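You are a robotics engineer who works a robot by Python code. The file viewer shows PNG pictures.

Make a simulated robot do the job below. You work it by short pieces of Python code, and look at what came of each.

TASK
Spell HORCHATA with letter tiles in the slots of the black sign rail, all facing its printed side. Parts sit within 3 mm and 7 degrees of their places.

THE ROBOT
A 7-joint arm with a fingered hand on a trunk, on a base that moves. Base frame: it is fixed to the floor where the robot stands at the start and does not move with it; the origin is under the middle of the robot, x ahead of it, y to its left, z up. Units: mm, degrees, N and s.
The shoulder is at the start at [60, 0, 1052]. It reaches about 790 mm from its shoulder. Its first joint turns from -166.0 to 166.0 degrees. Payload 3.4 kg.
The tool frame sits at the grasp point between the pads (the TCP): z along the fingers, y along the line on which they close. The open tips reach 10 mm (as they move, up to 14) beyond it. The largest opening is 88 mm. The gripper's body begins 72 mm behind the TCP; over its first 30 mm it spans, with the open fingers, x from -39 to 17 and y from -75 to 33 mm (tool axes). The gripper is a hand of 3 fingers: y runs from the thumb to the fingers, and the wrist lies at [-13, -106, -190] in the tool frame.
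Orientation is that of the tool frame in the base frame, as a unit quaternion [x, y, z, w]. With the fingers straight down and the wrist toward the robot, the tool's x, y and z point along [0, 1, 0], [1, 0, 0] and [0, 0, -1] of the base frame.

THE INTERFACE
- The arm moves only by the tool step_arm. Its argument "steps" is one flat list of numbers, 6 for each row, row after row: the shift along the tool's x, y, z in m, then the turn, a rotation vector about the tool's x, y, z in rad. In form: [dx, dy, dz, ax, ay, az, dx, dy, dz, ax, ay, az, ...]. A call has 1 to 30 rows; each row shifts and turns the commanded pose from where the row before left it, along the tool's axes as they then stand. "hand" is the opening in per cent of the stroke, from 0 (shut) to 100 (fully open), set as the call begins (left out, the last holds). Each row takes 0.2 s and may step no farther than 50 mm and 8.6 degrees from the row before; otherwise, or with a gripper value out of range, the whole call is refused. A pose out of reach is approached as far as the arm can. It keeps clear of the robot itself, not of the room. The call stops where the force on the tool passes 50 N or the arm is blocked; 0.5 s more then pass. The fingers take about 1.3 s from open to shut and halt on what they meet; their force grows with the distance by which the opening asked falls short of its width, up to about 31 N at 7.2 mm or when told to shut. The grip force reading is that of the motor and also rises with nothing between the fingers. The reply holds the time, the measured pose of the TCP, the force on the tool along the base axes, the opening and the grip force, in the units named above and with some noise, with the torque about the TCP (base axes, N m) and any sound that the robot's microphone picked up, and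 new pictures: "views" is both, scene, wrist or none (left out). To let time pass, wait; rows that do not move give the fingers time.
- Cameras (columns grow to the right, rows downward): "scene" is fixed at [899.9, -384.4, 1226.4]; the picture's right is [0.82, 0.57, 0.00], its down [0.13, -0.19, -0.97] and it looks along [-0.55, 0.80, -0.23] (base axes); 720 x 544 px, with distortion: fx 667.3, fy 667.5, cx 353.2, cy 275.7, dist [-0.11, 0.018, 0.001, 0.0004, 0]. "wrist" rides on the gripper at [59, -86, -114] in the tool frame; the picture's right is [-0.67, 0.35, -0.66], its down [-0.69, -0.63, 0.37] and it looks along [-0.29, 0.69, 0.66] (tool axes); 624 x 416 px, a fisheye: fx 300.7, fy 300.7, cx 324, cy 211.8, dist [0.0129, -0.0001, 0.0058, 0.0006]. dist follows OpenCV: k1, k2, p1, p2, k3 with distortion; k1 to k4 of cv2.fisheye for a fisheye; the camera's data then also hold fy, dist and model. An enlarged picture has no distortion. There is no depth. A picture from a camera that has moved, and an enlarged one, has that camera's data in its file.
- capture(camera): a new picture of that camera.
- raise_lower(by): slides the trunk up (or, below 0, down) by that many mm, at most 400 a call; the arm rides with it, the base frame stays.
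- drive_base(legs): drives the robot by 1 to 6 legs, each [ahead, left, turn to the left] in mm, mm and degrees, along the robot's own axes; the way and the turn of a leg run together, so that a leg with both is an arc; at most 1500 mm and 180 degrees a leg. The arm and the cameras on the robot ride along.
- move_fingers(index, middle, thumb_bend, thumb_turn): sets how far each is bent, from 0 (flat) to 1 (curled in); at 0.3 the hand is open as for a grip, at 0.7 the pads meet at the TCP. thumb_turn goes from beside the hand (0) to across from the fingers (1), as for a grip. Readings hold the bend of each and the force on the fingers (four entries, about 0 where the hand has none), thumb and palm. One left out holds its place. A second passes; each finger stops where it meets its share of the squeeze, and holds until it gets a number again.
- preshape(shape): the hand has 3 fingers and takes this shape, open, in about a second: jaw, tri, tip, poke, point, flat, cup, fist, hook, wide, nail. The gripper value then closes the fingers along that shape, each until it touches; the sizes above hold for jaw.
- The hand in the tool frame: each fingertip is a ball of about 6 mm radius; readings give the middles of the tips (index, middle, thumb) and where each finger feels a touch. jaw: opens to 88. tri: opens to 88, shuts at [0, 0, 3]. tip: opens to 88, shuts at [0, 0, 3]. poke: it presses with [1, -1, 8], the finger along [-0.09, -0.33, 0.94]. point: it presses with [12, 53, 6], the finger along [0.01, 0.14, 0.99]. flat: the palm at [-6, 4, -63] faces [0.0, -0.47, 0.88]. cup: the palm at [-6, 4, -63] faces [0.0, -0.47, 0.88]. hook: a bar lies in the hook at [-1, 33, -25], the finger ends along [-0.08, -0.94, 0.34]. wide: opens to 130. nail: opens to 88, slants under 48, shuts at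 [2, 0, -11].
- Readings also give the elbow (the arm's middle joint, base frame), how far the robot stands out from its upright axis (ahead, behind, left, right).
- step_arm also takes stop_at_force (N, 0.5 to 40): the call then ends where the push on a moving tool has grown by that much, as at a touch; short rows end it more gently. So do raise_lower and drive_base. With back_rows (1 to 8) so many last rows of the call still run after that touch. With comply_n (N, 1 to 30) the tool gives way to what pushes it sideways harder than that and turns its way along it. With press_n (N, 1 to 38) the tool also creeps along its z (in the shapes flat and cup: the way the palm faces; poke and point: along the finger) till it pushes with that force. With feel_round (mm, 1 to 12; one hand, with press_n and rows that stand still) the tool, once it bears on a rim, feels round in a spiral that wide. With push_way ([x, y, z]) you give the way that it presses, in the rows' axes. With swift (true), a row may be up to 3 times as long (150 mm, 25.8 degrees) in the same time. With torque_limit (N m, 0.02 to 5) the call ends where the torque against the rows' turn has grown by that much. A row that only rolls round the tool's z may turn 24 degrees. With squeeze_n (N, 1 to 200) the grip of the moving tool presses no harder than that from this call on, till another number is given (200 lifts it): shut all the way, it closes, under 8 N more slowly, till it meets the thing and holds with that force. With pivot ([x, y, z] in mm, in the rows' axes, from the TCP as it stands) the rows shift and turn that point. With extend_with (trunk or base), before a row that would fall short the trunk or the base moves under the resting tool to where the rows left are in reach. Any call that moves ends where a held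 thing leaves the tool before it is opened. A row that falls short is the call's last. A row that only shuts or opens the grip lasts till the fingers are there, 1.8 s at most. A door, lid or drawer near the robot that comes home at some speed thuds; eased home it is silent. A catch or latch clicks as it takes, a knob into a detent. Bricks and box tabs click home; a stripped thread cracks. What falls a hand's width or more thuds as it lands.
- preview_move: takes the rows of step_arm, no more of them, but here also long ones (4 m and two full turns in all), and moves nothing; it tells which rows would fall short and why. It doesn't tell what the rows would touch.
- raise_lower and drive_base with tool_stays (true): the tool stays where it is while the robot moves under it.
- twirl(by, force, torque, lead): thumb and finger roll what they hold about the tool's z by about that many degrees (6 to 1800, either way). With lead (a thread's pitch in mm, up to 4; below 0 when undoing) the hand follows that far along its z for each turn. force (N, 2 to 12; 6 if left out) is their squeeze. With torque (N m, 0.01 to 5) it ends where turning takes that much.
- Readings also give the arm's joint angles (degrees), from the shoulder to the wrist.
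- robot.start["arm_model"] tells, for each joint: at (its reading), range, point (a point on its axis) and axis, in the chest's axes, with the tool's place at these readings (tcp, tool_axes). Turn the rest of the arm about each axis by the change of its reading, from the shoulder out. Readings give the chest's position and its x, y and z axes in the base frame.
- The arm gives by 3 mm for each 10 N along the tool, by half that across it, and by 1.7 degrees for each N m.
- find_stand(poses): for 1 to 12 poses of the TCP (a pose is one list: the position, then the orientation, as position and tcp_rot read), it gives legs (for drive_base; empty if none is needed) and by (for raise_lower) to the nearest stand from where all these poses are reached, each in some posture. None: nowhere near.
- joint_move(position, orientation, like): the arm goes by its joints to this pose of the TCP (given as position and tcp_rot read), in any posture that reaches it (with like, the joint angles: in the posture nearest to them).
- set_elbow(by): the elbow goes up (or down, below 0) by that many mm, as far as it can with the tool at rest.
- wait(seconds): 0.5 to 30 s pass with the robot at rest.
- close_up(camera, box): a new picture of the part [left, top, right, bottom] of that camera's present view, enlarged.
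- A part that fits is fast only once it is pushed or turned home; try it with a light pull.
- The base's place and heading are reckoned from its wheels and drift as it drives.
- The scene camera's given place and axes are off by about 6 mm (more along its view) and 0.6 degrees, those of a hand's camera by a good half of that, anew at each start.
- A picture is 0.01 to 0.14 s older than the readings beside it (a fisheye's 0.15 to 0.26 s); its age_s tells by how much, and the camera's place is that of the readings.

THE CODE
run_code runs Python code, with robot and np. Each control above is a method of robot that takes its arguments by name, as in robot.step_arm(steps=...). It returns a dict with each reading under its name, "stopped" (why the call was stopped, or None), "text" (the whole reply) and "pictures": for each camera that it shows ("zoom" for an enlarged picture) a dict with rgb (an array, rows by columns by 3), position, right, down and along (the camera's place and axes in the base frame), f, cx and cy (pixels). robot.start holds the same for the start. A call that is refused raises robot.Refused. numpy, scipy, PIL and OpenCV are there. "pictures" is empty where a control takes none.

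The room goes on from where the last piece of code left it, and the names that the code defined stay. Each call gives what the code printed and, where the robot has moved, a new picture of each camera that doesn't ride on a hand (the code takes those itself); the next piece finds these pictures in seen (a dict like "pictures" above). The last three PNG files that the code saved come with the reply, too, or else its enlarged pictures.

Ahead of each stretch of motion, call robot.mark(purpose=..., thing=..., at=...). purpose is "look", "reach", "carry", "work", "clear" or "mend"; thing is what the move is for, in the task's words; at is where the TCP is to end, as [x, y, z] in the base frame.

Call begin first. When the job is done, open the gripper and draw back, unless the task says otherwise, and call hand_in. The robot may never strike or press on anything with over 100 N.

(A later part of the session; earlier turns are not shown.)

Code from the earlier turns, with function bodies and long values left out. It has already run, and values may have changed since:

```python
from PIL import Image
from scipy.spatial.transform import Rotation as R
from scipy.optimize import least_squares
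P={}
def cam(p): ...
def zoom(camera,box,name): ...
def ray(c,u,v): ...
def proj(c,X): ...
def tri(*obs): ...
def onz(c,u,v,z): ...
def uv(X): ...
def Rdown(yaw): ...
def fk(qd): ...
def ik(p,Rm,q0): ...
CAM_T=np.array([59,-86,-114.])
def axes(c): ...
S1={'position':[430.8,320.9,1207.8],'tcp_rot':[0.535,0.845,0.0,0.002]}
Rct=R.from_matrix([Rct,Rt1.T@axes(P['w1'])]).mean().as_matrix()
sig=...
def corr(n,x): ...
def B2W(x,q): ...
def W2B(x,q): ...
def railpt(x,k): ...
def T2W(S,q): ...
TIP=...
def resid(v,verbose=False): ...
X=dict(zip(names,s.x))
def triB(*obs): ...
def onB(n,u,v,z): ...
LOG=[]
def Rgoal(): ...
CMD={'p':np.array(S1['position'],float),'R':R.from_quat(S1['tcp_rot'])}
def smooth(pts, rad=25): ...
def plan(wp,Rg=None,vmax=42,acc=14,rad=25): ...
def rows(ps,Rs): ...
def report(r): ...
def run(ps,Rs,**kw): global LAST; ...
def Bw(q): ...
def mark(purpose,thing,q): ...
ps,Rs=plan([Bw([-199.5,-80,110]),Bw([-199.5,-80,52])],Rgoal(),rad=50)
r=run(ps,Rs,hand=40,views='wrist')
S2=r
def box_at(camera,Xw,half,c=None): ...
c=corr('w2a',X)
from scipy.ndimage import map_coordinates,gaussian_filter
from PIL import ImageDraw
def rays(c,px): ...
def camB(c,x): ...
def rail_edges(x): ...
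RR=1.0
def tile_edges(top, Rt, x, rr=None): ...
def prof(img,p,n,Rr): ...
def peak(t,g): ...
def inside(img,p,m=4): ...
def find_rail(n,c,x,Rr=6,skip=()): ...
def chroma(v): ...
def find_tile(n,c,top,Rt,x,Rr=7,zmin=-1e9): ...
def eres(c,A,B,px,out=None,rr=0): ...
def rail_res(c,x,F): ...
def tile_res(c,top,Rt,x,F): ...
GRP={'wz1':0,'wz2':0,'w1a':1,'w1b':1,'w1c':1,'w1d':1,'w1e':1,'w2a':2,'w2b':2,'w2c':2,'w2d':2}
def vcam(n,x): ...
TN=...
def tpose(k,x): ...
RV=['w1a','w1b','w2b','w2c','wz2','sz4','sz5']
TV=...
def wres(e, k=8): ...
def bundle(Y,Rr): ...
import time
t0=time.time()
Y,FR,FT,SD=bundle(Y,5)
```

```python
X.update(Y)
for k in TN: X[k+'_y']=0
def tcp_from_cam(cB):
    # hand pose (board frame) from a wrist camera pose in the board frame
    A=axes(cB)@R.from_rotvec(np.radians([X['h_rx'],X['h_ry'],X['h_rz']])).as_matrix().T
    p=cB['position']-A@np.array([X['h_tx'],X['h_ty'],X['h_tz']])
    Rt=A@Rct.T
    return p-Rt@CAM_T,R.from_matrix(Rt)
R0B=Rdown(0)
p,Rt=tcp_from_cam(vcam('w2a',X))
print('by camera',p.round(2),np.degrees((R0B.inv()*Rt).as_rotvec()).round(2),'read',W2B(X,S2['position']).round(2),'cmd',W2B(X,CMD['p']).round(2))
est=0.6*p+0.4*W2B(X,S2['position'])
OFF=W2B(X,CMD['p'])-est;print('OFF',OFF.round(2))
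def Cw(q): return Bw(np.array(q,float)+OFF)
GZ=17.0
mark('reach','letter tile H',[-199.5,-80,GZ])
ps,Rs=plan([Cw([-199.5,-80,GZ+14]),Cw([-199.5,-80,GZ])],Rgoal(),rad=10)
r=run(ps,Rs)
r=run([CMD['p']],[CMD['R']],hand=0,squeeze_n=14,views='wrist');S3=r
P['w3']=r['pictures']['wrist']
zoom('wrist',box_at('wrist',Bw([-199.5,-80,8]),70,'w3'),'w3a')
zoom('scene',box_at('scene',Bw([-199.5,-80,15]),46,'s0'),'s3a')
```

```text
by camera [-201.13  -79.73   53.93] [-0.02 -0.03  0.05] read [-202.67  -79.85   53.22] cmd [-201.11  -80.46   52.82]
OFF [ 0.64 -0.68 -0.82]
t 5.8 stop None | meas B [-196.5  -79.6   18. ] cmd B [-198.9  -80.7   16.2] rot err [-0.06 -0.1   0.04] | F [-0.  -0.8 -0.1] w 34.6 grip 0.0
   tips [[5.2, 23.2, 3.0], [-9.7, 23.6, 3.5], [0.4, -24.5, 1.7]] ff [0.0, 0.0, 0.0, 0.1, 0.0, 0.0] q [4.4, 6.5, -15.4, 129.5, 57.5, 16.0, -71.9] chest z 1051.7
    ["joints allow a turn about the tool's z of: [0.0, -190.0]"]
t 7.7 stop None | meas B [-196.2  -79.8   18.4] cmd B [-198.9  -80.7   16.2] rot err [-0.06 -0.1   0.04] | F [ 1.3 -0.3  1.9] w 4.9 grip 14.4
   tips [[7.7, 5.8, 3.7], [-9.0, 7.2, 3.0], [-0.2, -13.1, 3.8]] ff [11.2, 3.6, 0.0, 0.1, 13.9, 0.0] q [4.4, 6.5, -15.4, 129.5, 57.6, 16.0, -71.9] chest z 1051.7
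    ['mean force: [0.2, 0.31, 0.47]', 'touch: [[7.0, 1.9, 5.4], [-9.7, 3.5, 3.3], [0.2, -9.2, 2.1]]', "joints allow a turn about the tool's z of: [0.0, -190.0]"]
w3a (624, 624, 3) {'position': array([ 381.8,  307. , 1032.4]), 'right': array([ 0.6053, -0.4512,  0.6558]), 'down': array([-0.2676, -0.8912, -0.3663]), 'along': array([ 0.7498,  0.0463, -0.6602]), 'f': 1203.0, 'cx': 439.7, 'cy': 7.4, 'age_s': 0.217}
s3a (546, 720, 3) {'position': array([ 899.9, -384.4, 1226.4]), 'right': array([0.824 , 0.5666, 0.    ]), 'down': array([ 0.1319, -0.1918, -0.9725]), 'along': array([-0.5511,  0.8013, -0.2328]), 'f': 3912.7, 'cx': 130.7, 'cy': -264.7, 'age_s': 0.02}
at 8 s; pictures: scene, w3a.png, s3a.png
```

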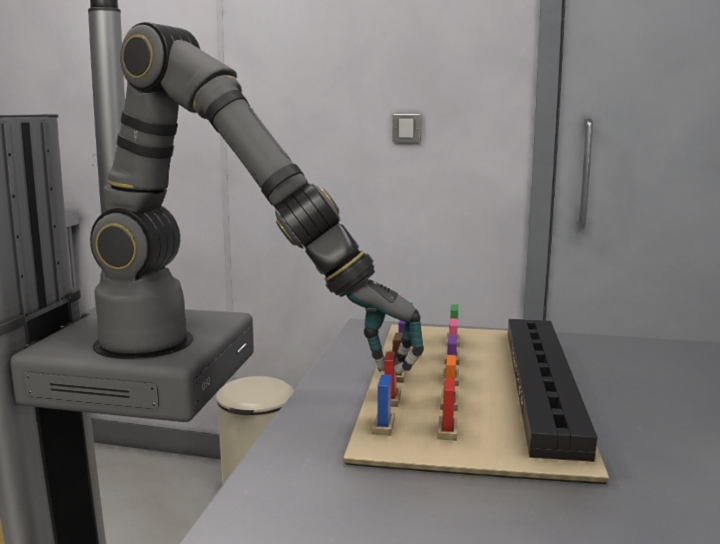

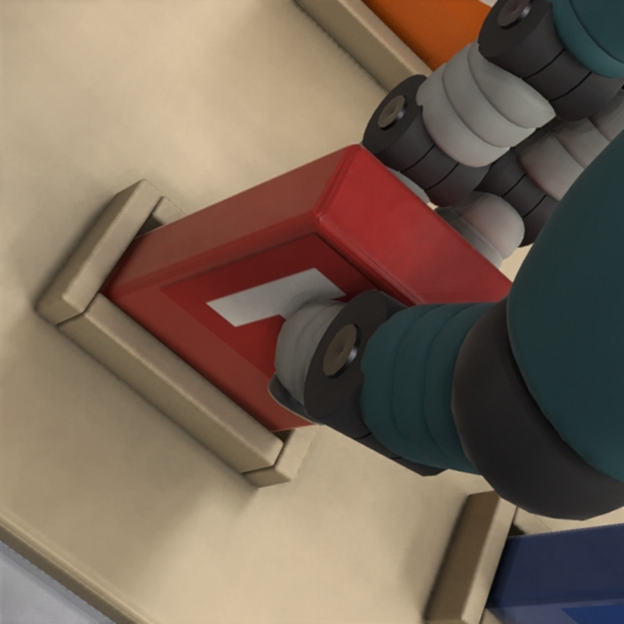

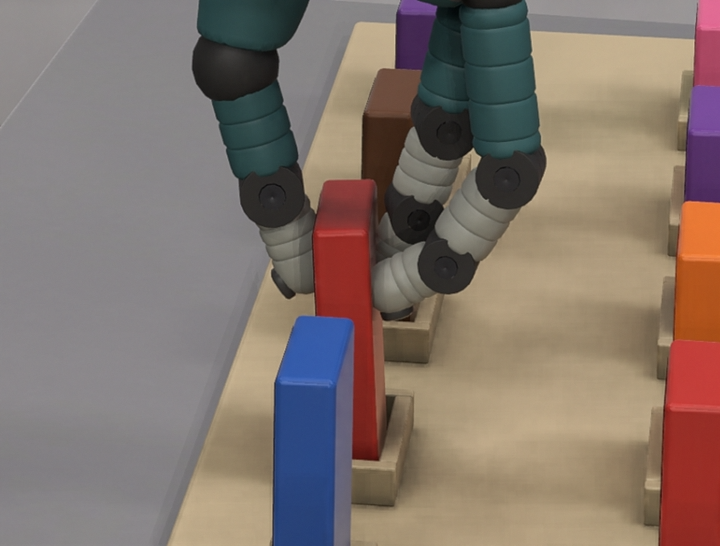

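```python
def zq(camera,box,name):
    z=robot.close_up(camera=camera,box=box)['pictures']['zoom'];P[name]=z;return z
rob=lambda e:np.sign(e)*np.sqrt(np.log1p((e/1.0)**2))
def shiftcam(c,dv):
    c=dict(c);A=R.from_rotvec(np.radians(dv[3:])).as_matrix()@axes(c);c['position']=c['position']+dv[:3];c['right'],c['down'],c['along']=A.T;return c
STAND={k:tpose(k,X) for k in TN}
def fit_cam(railviews,tileviews,Rrs=(12,7,4)):
    dv=np.zeros(6);base={n:camB(corr(n,X),X) for n in list(railviews)+list(tileviews)}
    for Rr in Rrs:
        FR={n:find_rail(n,shiftcam(base[n],dv),X,Rr) for n in railviews}
        FT={(n,k):find_tile(n,shiftcam(base[n],dv),*STAND[k],X,Rr+2,zmin=STAND[k][0][2]-38) for n,ks in tileviews.items() for k in ks}
        def f(v):
            out=[wres(rob(rail_res(shiftcam(base[n],v),X,F))) for n,F in FR.items()]
            out+=[wres(rob(tile_res(shiftcam(base[n],v),*STAND[k],X,F))) for (n,k),F in FT.items()]
            return np.concatenate(out+[v[:3]/1.0,v[3:]/0.12])
        s=least_squares(f,dv,max_nfev=20);dv=s.x
    info={n:(len(e),float(np.median(abs(e)).round(2))) for n,F in FR.items() for e in [rail_res(shiftcam(base[n],dv),X,F)] if len(e)}
    info.update({n+k:(len(e),float(np.median(abs(e)).round(2))) for (n,k),F in FT.items() for e in [tile_res(shiftcam(base[n],dv),*STAND[k],X,F)] if len(e)})
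    print('cam dv',dv.round(2),info)
    return dv
def overlay(n,c,top,Rt,F=None,name=None,rail=False):
    im=Image.fromarray(P[n]['rgb']).copy();d=ImageDraw.Draw(im);x=dict(X);x['rr']=0
    for k,(A,B,n1,n2) in tile_edges(top,Rt,x).items():
        v=c['position']-(A+B)/2
        if v@n1>0 or v@n2>0:
            for q in proj(c,np.linspace(A,B,14)):d.point(tuple(q),fill=(255,255,0));d.point((q[0]+1,q[1]),fill=(255,255,0))
    if rail:
        for k,(A,B) in rail_edges(X).items():
            Q=np.linspace(A,B,8 if k[0].isdigit() else 80);Q=Q[(Q-c['position'])@c['along']>20]
            if len(Q):
                for q in proj(c,Q):d.point(tuple(q),fill=(0,255,255))
    for k,px in (F or {}).items():
        for q in px:d.ellipse([q[0]-1,q[1]-1,q[0]+1,q[1]+1],fill=(0,255,0))
    im.save((name or n)+'_o.png')
def fit_tile(cams,top,Rt,zmin=-1e9,Rrs=(16,10,6,4),prior=(3,4),show=True):
    top0,Rt0_=np.array(top,float),Rt;v=np.zeros(6);piv=np.array([0,0,-17.])
    def pose(v):
        Rn=R.from_rotvec(np.radians(v[3:]))*Rt0_;return top0+Rt0_.apply(piv)+v[:3]-Rn.apply(piv),Rn
    for Rr in Rrs:
        FF={n:find_tile(n,c,*pose(v),X,Rr,zmin) for n,c in cams.items()}
        sc=max(1,Rr/5)
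        f=lambda v:np.concatenate([wres(rob(tile_res(cams[n],*pose(v),X,F)/sc)) for n,F in FF.items()]+[v[:3]/prior[0],v[3:]/prior[1]])
        s=least_squares(f,v,max_nfev=25);v=s.x
    top,Rt=pose(v);sd=np.sqrt(np.diag(np.linalg.inv(s.jac.T@s.jac)))
    info={n:({k:len(p) for k,p in F.items()},float(np.median(abs(e)).round(2))) for n,F in FF.items() for e in [tile_res(cams[n],top,Rt,X,F)] if len(e)}
    print('tile top',top.round(2),'bottom',(top+Rt.apply([0,0,-X['th']])).round(2),'rot',np.degrees(Rt.as_rotvec()).round(2),'sd',sd.round(2),info)
    if show:
        for n,c in cams.items():overlay(n,c,top,Rt,FF[n],rail=True)
    return top,Rt
zq('wrist',[190,0,330,140],'w3b');zq('wrist',[90,80,260,250],'w3c')
dv=fit_cam(['w3b'],{'w3c':['E','A2','N'],'w3b':['N','A2']})
cw=shiftcam(camB(corr('w3a',X),X),dv);hp,hR=tcp_from_cam(cw)
print('hand by camera',hp.round(2),np.degrees((R0B.inv()*hR).as_rotvec()).round(2))
top,Rt=fit_tile({'w3a':cw,'s3a':camB(corr('s3a',X),X)},[-201.5,-80,30.3],R.from_euler('y',-3,degrees=True),zmin=-15)
```

```text
cam dv [-0.81  0.73 -1.44  0.01 -0.09 -0.04] {'w3b': (189, 0.34), 'w3cE': (29, 0.25), 'w3cA2': (15, 0.17), 'w3cN': (3, 0.09), 'w3bN': (20, 0.08), 'w3bA2': (39, 0.26)}
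hand by camera [-196.48  -80.33   17.06] [-0.15 -0.06  0.05]
tile top [-202.81  -80.25   30.63] bottom [-199.95  -79.71  -28.95] rot [ 0.45 -2.76  2.84] sd [0.08 0.06 0.09 0.22 0.29 0.23] {'w3a': ({'vfl': 13}, 0.04), 's3a': ({'vnr': 5, 'hnt': 12, 'vfl': 1, 'dlt': 5}, 0.56)}
at 8 s; pictures: w3a_o.png, s3a_o.png
```

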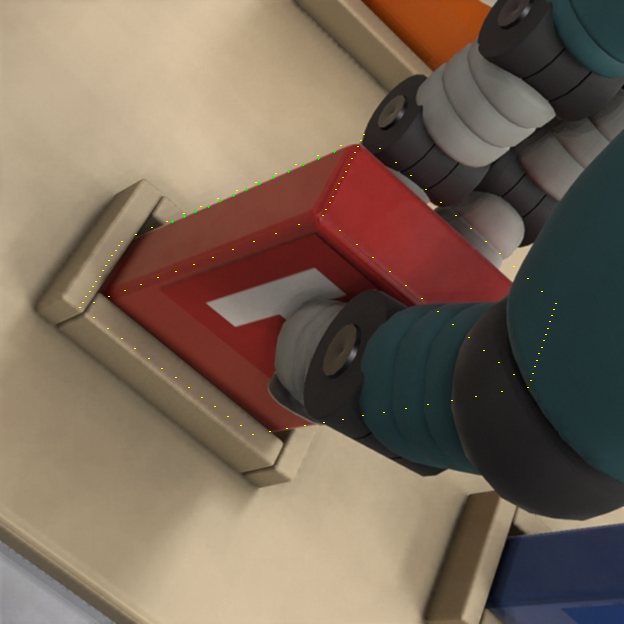

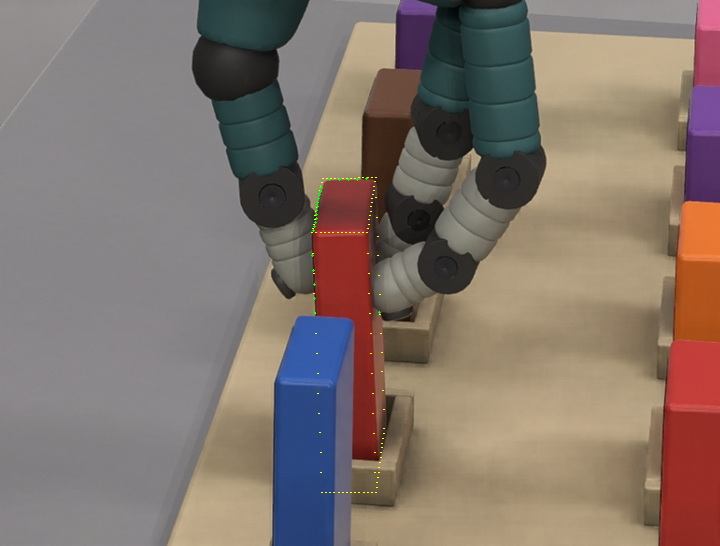

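```python
RB2W=lambda:R.from_euler('z',X['byaw'],degrees=True)
def inhand(hp,hR,top,Rt): return hR.inv().apply(top-hp),hR.inv()*Rt
def hand_for(IH,bottom,Rt=R.identity()):
    hR=Rt*IH[1].inv();top=np.array(bottom,float)+Rt.apply([0,0,X['th']]);return top-hR.apply(IH[0]),hR
IH=inhand(hp,hR,top,Rt);print(IH[0].round(2))
SB=lambda i:(4.5-i)*50.
gp,gR=hand_for(IH,[0,SB(1),9]);print(gp.round(1))
OFF=np.array([-1.0,-0.5,-0.8])
cur=W2B(X,CMD['p'])
def plan2(wp,Rg,s0=0.15,s1=0.85,**kw):
    ps,_=plan(wp,None,**kw);d=np.cumsum(np.linalg.norm(np.diff(np.vstack([CMD['p'],ps]),axis=0),axis=1));d/=d[-1]
    t=np.clip((d-s0)/(s1-s0),0,1);rv=(CMD['R'].inv()*Rg).as_rotvec()
    return ps,[CMD['R']*R.from_rotvec(rv*k) for k in t]
mark('carry','letter tile H',gp)
ps,Rs=plan2([Bw(cur+[0,0,82]),Cw([gp[0]-25,gp[1]-25,98]),Cw(gp+[0,0,16]),Cw(gp)],RB2W()*gR,rad=[32,30,8])
print(W2B(X,ps).round(0).tolist())
r=run(ps,Rs,views='wrist');S4=r
def hover_views(tag,r,slot):
    P['w'+tag]=r['pictures']['wrist'] if 'wrist' in r['pictures'] else robot.capture(camera='wrist')['pictures']['wrist']
    hpm=W2B(X,r['position'])
    zq('wrist',box_at('wrist',Bw([hpm[0],hpm[1],hpm[2]-28]),72,'w'+tag),'w'+tag+'a')
    zq('wrist',box_at('wrist',Bw([0,hpm[1]-5,-5]),125,'w'+tag),'w'+tag+'b')
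    zq('scene',box_at('scene',Bw([hpm[0],hpm[1],hpm[2]-22]),45,'s0'),'s'+tag+'a')
hover_views('4',r,1)
for n in ('w4a','w4b','s4a'):Image.fromarray(P[n]['rgb']).save(n+'.png')
```

```text
[  0.06  -6.29 -13.59]
[  5.6 174.5  54.8]
[[-199.0, -81.0, 25.0], [-199.0, -81.0, 47.0], [-197.0, -79.0, 81.0], [-178.0, -54.0, 98.0], [-155.0, -24.0, 98.0], [-131.0, 6.0, 98.0], [-108.0, 36.0, 98.0], [-84.0, 66.0, 98.0], [-61.0, 97.0, 97.0], [-38.0, 127.0, 97.0], [-15.0, 154.0, 90.0], [0.0, 170.0, 75.0], [5.0, 174.0, 60.0], [5.0, 174.0, 54.0]]
t 11.7 stop None | meas B [  5.2 176.2  53.5] cmd B [  4.6 174.   54. ] rot err [ 2.37 -0.54  2.78] | F [-0.3 -0.1  0.3] w 2.6 grip 14.3
   tips [[1.8, 5.5, 3.6], [-9.0, 7.2, 3.0], [-1.9, -12.7, 2.5]] ff [12.5, 2.7, 0.0, 0.0, 14.9, 0.0] q [-24.5, 46.8, -11.3, 60.4, -6.3, 41.1, 24.6] chest z 1051.2
    ['touch: [[1.9, 1.8, 4.0], [-9.6, 1.7, 2.9], [-0.7, -9.0, 3.0]]', "joints allow a turn about the tool's z of: [40.0, -60.0]"]
at 12 s; pictures: scene, w4a.png, w4b.png, s4a.png
```

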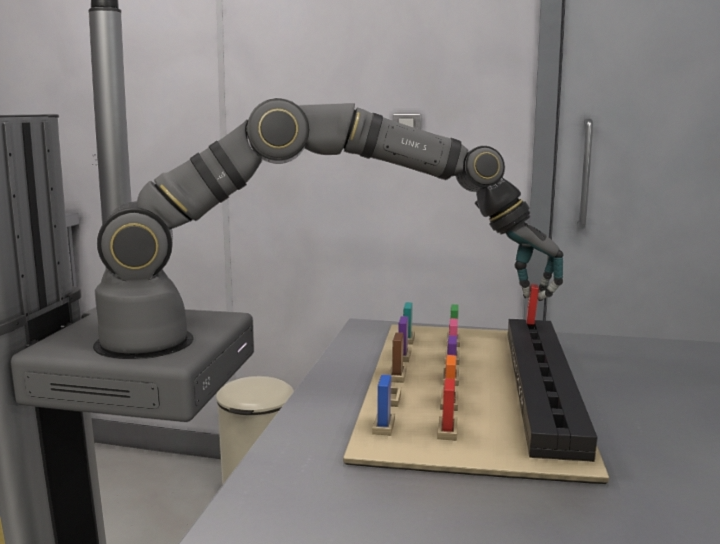

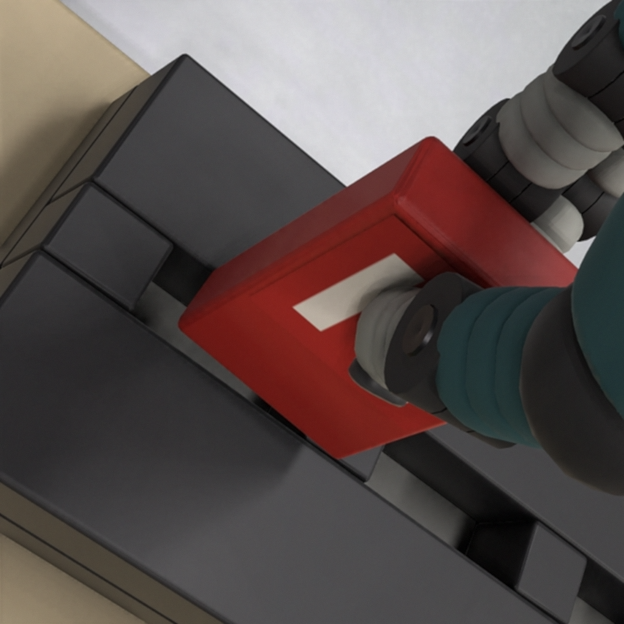

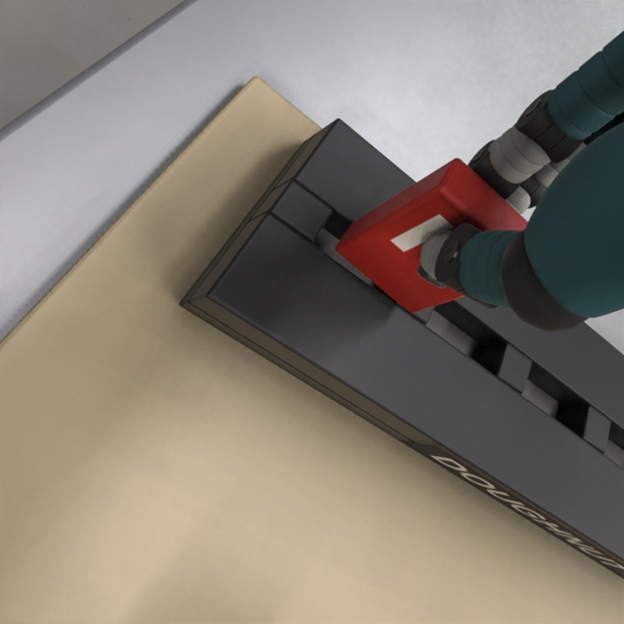

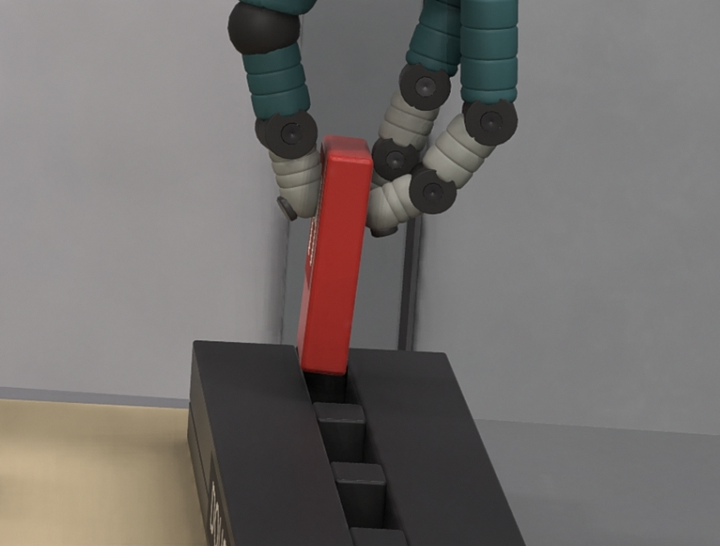

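```python
def measure(tag,guess=None,extra=None):
    a,b,s_='w'+tag+'a','w'+tag+'b','s'+tag+'a'
    dv=fit_cam([a,b],extra or {},Rrs=(14,8,4))
    cw=shiftcam(camB(corr(a,X),X),dv);hp,hR=tcp_from_cam(cw)
    print('hand by camera',hp.round(2),np.degrees((R0B.inv()*hR).as_rotvec()).round(2),'cmd-hand',(W2B(X,CMD['p'])-hp).round(2))
    ih=guess or IH
    top,Rt=fit_tile({a:cw,s_:camB(corr(s_,X),X)},hp+hR.apply(ih[0]),hR*ih[1],Rrs=(24,16,10,6,4))
    ih=inhand(hp,hR,top,Rt);print('in hand',ih[0].round(2),np.degrees((R0B*ih[1]).as_rotvec()).round(2))
    return hp,hR,top,Rt,ih
hp,hR,top,Rt,IH=measure('4',guess=(np.array([-1,-4.5,-13.6]),R0B.inv()*R.from_euler('y',1,degrees=True)))
```

```text
cam dv [ 1.16 -0.8  -1.81  0.05  0.01 -0.17] {'w4a': (42, 1.08), 'w4b': (116, 0.52)}
hand by camera [  6.67 174.93  53.62] [ 2.48 -0.62  2.81] cmd-hand [-2.02 -0.92  0.37]
tile top [  1.17 175.51  67.33] bottom [ -2.83 171.03   7.98] rot [-4.5   3.63 -5.85] sd [0.05 0.05 0.08 0.1  0.08 0.19] {'w4a': ({'vnr': 8, 'hnb': 12, 'vfl': 16, 'dlb': 5, 'hft': 9}, 0.16), 's4a': ({'vnl': 14, 'hnb': 11, 'drb': 5, 'vfr': 16, 'hft': 6, 'dlt': 4}, 1.01)}
in hand [  0.15  -6.11 -13.46] [-3.84  1.06 -3.12]
at 12 s; pictures: w4a_o.png, s4a_o.png
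```

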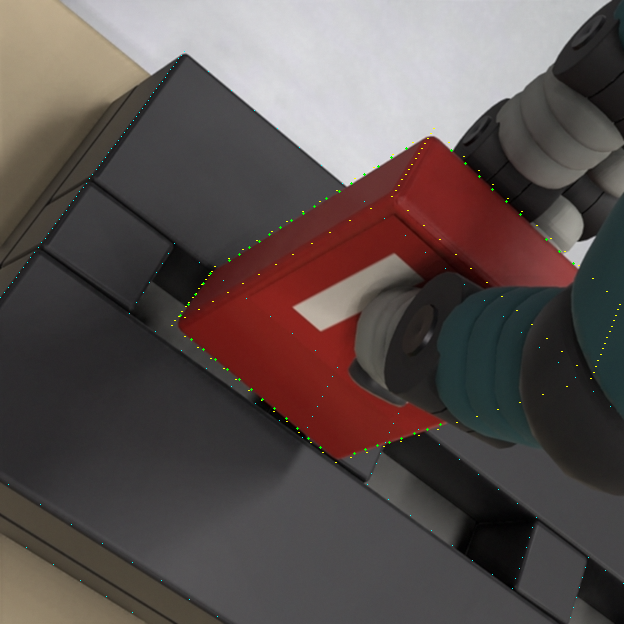

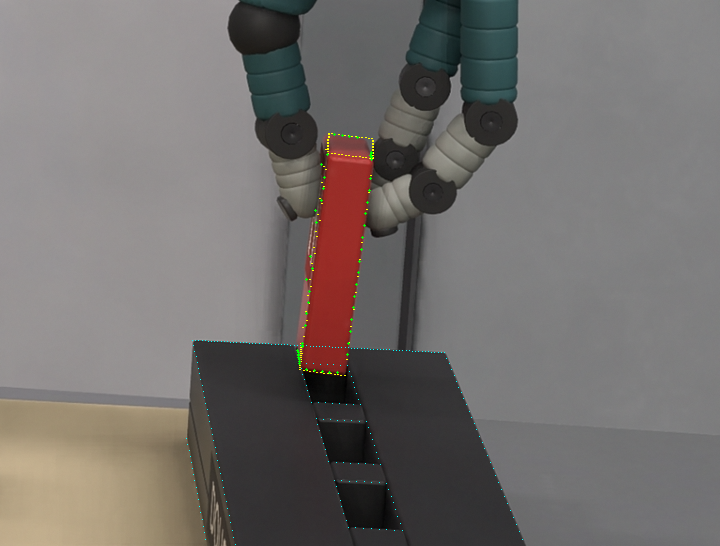

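```python
cs=corr('s4a',X)
im=Image.fromarray(P['s4a']['rgb']).crop((250,110,450,410)).resize((800,1200),Image.BICUBIC);im.save('s4crop.png')
g=(255*(P['w4a']['rgb']/255.)**0.7).astype(np.uint8)
Image.fromarray(g).resize((1248,1248),Image.BICUBIC).save('w4big.png')
print(cam(P['w4a']),cam(P['s4a']))
```

```text
{'position': array([ 456. ,  634. , 1072.5]), 'right': array([ 0.6072, -0.4605,  0.6475]), 'down': array([-0.3207, -0.8876, -0.3306]), 'along': array([ 0.7269, -0.0069, -0.6867]), 'f': 1147.6, 'cx': 505.9, 'cy': 11.1, 'age_s': 0.245} {'position': array([ 899.9, -384.4, 1226.4]), 'right': array([0.824 , 0.5666, 0.    ]), 'down': array([ 0.1319, -0.1918, -0.9725]), 'along': array([-0.5511,  0.8013, -0.2328]), 'f': 3893.3, 'cx': -719.1, 'cy': 88.3, 'age_s': 0.015}
at 12 s; pictures: s4crop.png, w4big.png
```

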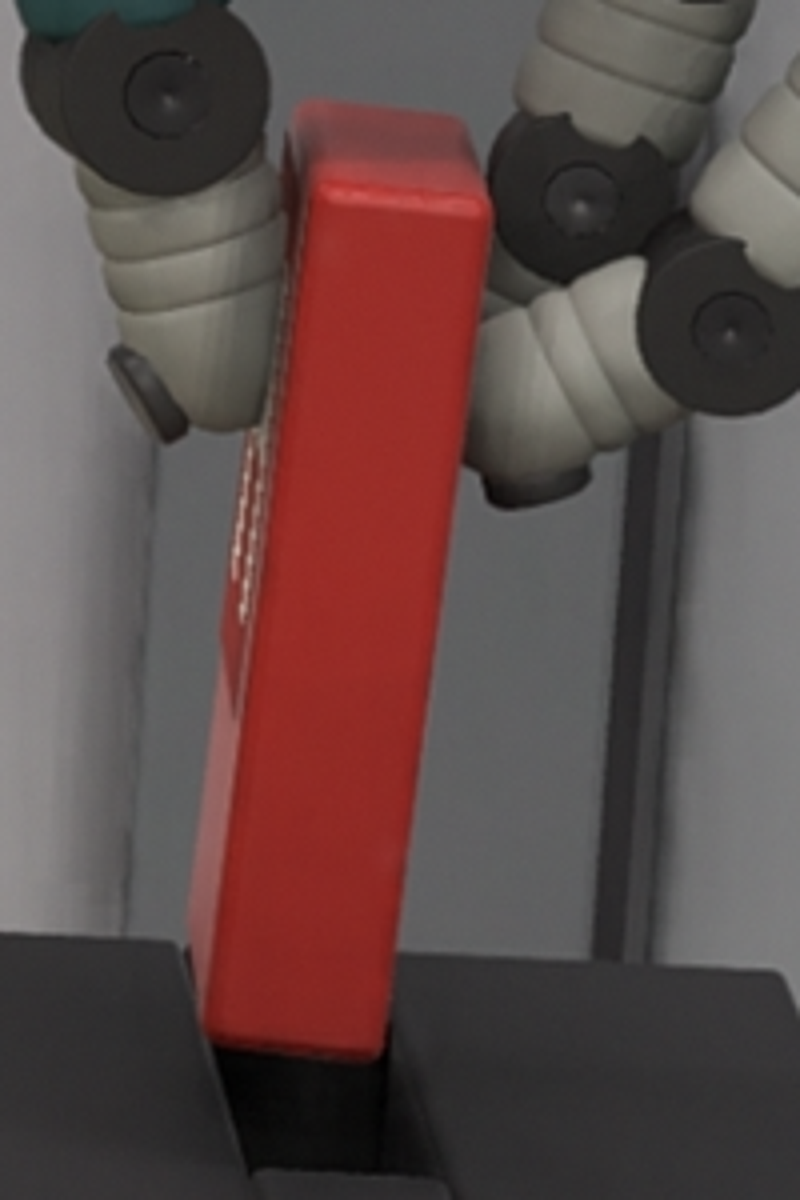

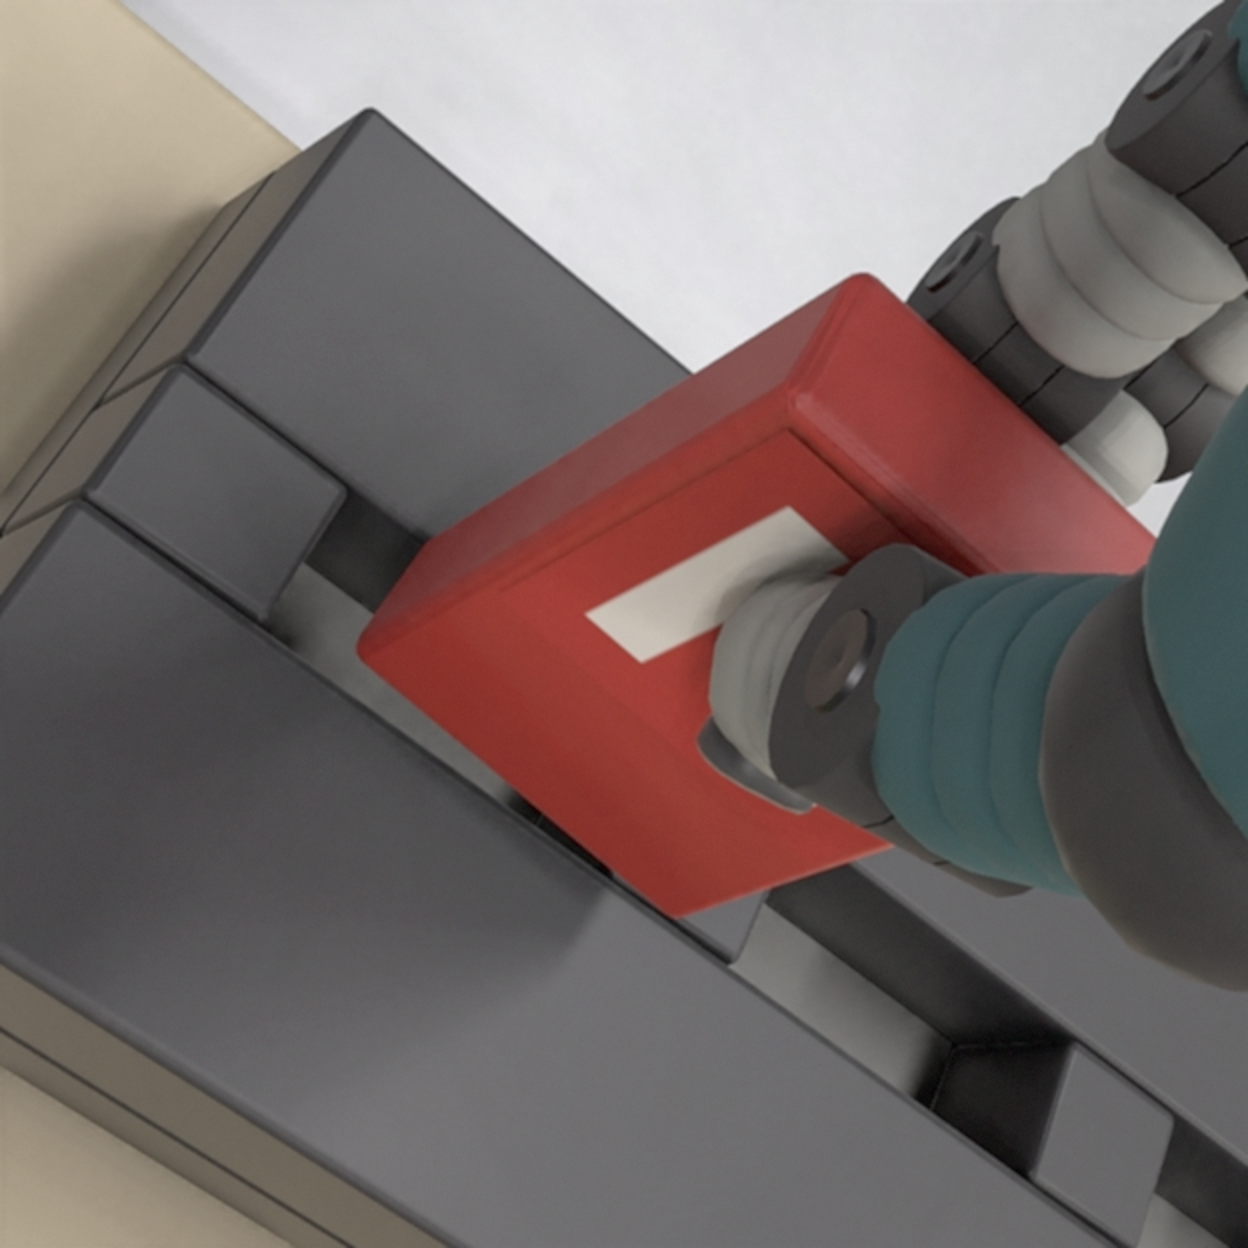

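```python
CH=np.array([[2,-1,-1],[0,3**.5,-3**.5]])/6**.5
def hue_of(n,c,top,Rt):
    img=P[n]['rgb'].astype(float);Q=top+Rt.apply([[-5.8,b,z] for b in(-12,0,12) for z in(-48,-52,-56)]+[[0,s*16.8,z] for s in(-1,1) for z in(-10,-25,-40,-50)])
    p=proj(c,Q).round().astype(int);p=p[(p[:,0]>=0)&(p[:,0]<img.shape[1])&(p[:,1]>=0)&(p[:,1]<img.shape[0])]
    ch=img[p[:,1],p[:,0]]@CH.T;m=np.linalg.norm(ch,axis=1);ch=ch[m>=np.median(m)];h=np.median(ch,0);return h/np.linalg.norm(h),np.linalg.norm(h)
def find_tile2(n,c,top,Rt,x,Rr,zmin,hue):
    img=gaussian_filter(P[n]['rgb'].astype(float),(0.6,0.6,0));out={};o=c['position'];rr=x.get('rr',RR);h,mag=hue
    for k,(A,B,n1,n2) in tile_edges(top,Rt,x).items():
        v=o-(A+B)/2
        if (v@n1)*(v@n2)>0:continue
        pts=[];d=(B-A)/np.linalg.norm(B-A)
        m=np.cross(v,d);m/=np.linalg.norm(m);m*=np.sign(m@(n1+n2))
        Lp=np.linalg.norm(np.diff(proj(c,[A,B]),axis=0))
        for s_ in np.linspace(0.08,0.92,int(np.clip(Lp/9,3,22))):
            Q=A+s_*(B-A)+rr*m
            if Q[2]<zmin:continue
            p,p2,p3=proj(c,[Q,Q+0.1*d,Q+0.1*m])
            if not inside(img,p,Rr):continue
            tg=(p2-p)/np.linalg.norm(p2-p);nn=np.array([-tg[1],tg[0]]);nn*=np.sign(nn@(p3-p))
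            t,pr=prof(img,p,nn,Rr+2);ch=pr@CH.T;sc=ch@h-1.2*np.abs(ch@[-h[1],h[0]])
            thr=max(7,0.2*mag)
            if sc[-4:].max()>thr or sc[:4].min()<thr:continue
            i=np.argmax(sc<thr);i0,i1=max(0,i-6),min(len(t),i+4)
            g=np.linalg.norm(np.gradient(pr,t,axis=0),axis=1);g2=np.zeros_like(g);g2[i0:i1]=g[i0:i1]
            pk=peak(t,g2)
            if pk and pk[1]>3:pts.append(p+pk[0]*nn)
        if pts:out[k]=np.array(pts)
    return out
def hull_res(c,top,Rt,px):
    # distance in px of outline points from the projected rounded box (rotated pinhole)
    rr=X.get('rr',RR);h=np.array([X['tt']/2-rr,X['tw']/2-rr])
    Q=top+Rt.apply([[a*h[0],b*h[1],z] for a in(-1,1) for b in(-1,1) for z in(-X['th']+rr,-rr)])
    o=c['position'];q=Q-o;w=q.mean(0);w/=np.linalg.norm(w);e1=np.cross(w,[0,0,1.]);e1/=np.linalg.norm(e1);e2=np.cross(w,e1)
    from scipy.spatial import ConvexHull
    idx=ConvexHull(np.c_[q@e1,q@e2]/(q@w)[:,None]).vertices;r_=rays(c,px);best=np.full(len(px),-1e9)
    for i,j in zip(idx,np.roll(idx,-1)):
        m=np.cross(q[i],q[j]);m/=np.linalg.norm(m);m*=-np.sign(m@w)
        d=(q[j]-q[i])/np.linalg.norm(q[j]-q[i]);dist=np.linalg.norm(q[i]-(q[i]@d)*d)/np.maximum(0.05,np.linalg.norm(r_-np.outer(r_@d,d),axis=1))
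        dist=np.clip(dist,np.linalg.norm(q,axis=1).min()-5,np.linalg.norm(q,axis=1).max()+5)
        best=np.maximum(best,r_@m-rr/dist)
    return best*c['f']/(w@c['along'])**1.5
def fit_tile(cams,top,Rt,zmin=-1e9,Rrs=(24,16,10,6,4),prior=(3,4),show=True):
    top0,Rt0_=np.array(top,float),Rt;v=np.zeros(6);piv=np.array([0,0,-17.])
    def pose(v):
        Rn=R.from_rotvec(np.radians(v[3:]))*Rt0_;return top0+Rt0_.apply(piv)+v[:3]-Rn.apply(piv),Rn
    for Rr in Rrs:
        FF={n:find_tile2(n,c,*pose(v),X,Rr if n[0]=='w' else max(5,Rr*0.6),zmin,hue_of(n,c,*pose(v))) for n,c in cams.items()}
        PX={n:np.vstack(list(F.values())) for n,F in FF.items() if F}
        sc=max(1,Rr/5)
        f=lambda v:np.concatenate([wres(rob(hull_res(cams[n],*pose(v),px)/sc)) for n,px in PX.items()]+[v[:3]/prior[0],v[3:]/prior[1]])
        s=least_squares(f,v,max_nfev=25);v=s.x
    top,Rt=pose(v);sd=np.sqrt(np.diag(np.linalg.inv(s.jac.T@s.jac)))
    info={n:{k:(len(p),float(np.median(hull_res(cams[n],top,Rt,p)).round(1))) for k,p in F.items()} for n,F in FF.items()}
    print('tile top',top.round(2),'bottom',(top+Rt.apply([0,0,-X['th']])).round(2),'rot',np.degrees(Rt.as_rotvec()).round(2),'sd',sd.round(2),info)
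    if show:
        for n,c in cams.items():overlay(n,c,top,Rt,FF[n],rail=True)
    return top,Rt
# camera pose from hand-picked rail corners, as a check
pts={(X['W']/2,X['L']/2,0):(371,106),(6.5,175+X['sl']/2,0):(347,490),(-6.5,175+X['sl']/2,0):(262,622),(-6.5,125+X['sl']/2,0):(733,964),(6.5,125-X['sl']/2,0):(1073,1045),(-6.5,125-X['sl']/2,0):(1032,1175),(6.5,75+X['sl']/2,0):(1175,1117),(-6.5,X['L']/2,0):(84,500),(6.5,X['L']/2,0):(184,362)}
c0_=camB(corr('w4a',X),X);Qs=np.array(list(pts));ps_=np.array(list(pts.values()))/2-0.25
for dv in (np.zeros(6),np.array([1.16,-0.8,-1.81,0.05,0.01,-0.17])):print((proj(shiftcam(c0_,dv),Qs)-ps_).round(1).tolist())
s=least_squares(lambda v:np.r_[(proj(shiftcam(c0_,v),Qs)-ps_).ravel()/1.2,v[:3]/1.0,v[3:]/0.12],np.zeros(6));print(s.x.round(2),(proj(shiftcam(c0_,s.x),Qs)-ps_).round(1).tolist())
for dv in (s.x,np.array([1.16,-0.8,-1.81,0.05,0.01,-0.17])):
    cw=shiftcam(c0_,dv)
    t_,R_=fit_tile({'w4a':cw,'s4a':camB(corr('s4a',X),X)},top,R.from_rotvec(np.radians([-2,3.6,-2.5])))
    t_,R_=fit_tile({'w4a':cw},t_,R_,Rrs=(6,4),show=False)
```

```text
[[1.6, 1.7], [3.9, -0.3], [1.9, 1.9], [0.2, 0.9], [-2.7, -5.5], [-5.8, -0.2], [-2.2, -2.2], [1.1, -2.4], [1.2, -0.6]]
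[[-1.0, -1.1], [1.6, -0.8], [-0.8, 2.3], [0.9, 2.4], [-0.2, -4.5], [-3.3, 1.7], [0.9, -1.0], [-3.1, -2.5], [-2.4, -1.7]]
[ 0.59 -0.77 -1.12  0.12 -0.03 -0.04] [[0.4, 0.5], [2.9, -0.1], [0.6, 2.6], [1.1, 2.5], [-0.4, -4.0], [-3.6, 1.9], [0.5, -0.5], [-1.1, -2.1], [-0.6, -0.8]]
tile top [  1.29 175.55  67.38] bottom [ -2.95 171.21   8.04] rot [-4.37  3.87 -5.65] sd [0.05 0.05 0.08 0.12 0.07 0.18] {'w4a': {'vnr': (11, 0.9), 'hnb': (22, -0.2), 'vfl': (22, 0.1), 'dlb': (6, 0.6), 'hft': (19, 0.1)}, 's4a': {'vnl': (17, 3.4), 'hnb': (3, 1.9), 'drb': (4, 0.5), 'vfr': (22, 0.1), 'hft': (2, -1.1), 'dlt': (4, -0.5)}}
tile top [  0.76 175.86  68.08] bottom [ -3.18 171.46   8.72] rot [-4.42  3.58 -5.65] sd [0.22 0.15 0.35 0.12 0.16 0.25] {'w4a': {'vnr': (11, 0.0), 'hnb': (22, -0.1), 'vfl': (22, -0.1), 'dlb': (6, 0.4), 'hft': (19, 0.0)}}
tile top [  1.18 175.49  67.34] bottom [ -2.87 171.04   7.99] rot [-4.47  3.68 -5.64] sd [0.05 0.05 0.08 0.11 0.07 0.18] {'w4a': {'vnr': (11, 0.2), 'hnb': (22, -0.1), 'vfl': (22, -0.0), 'dlb': (6, 0.4), 'hft': (19, 0.0)}, 's4a': {'vnl': (18, 3.4), 'hnb': (3, 2.2), 'drb': (4, 0.1), 'vfr': (22, 0.1), 'hft': (3, -0.8), 'dlt': (4, -0.2)}}
tile top [  1.1  175.54  67.45] bottom [ -2.89 171.07   8.09] rot [-4.49  3.61 -5.77] sd [0.22 0.15 0.35 0.12 0.16 0.25] {'w4a': {'vnr': (11, -0.0), 'hnb': (22, -0.1), 'vfl': (22, -0.1), 'dlb': (6, 0.4), 'hft': (19, 0.0)}}
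at 12 s; pictures: w4a_o.png, s4a_o.png
```

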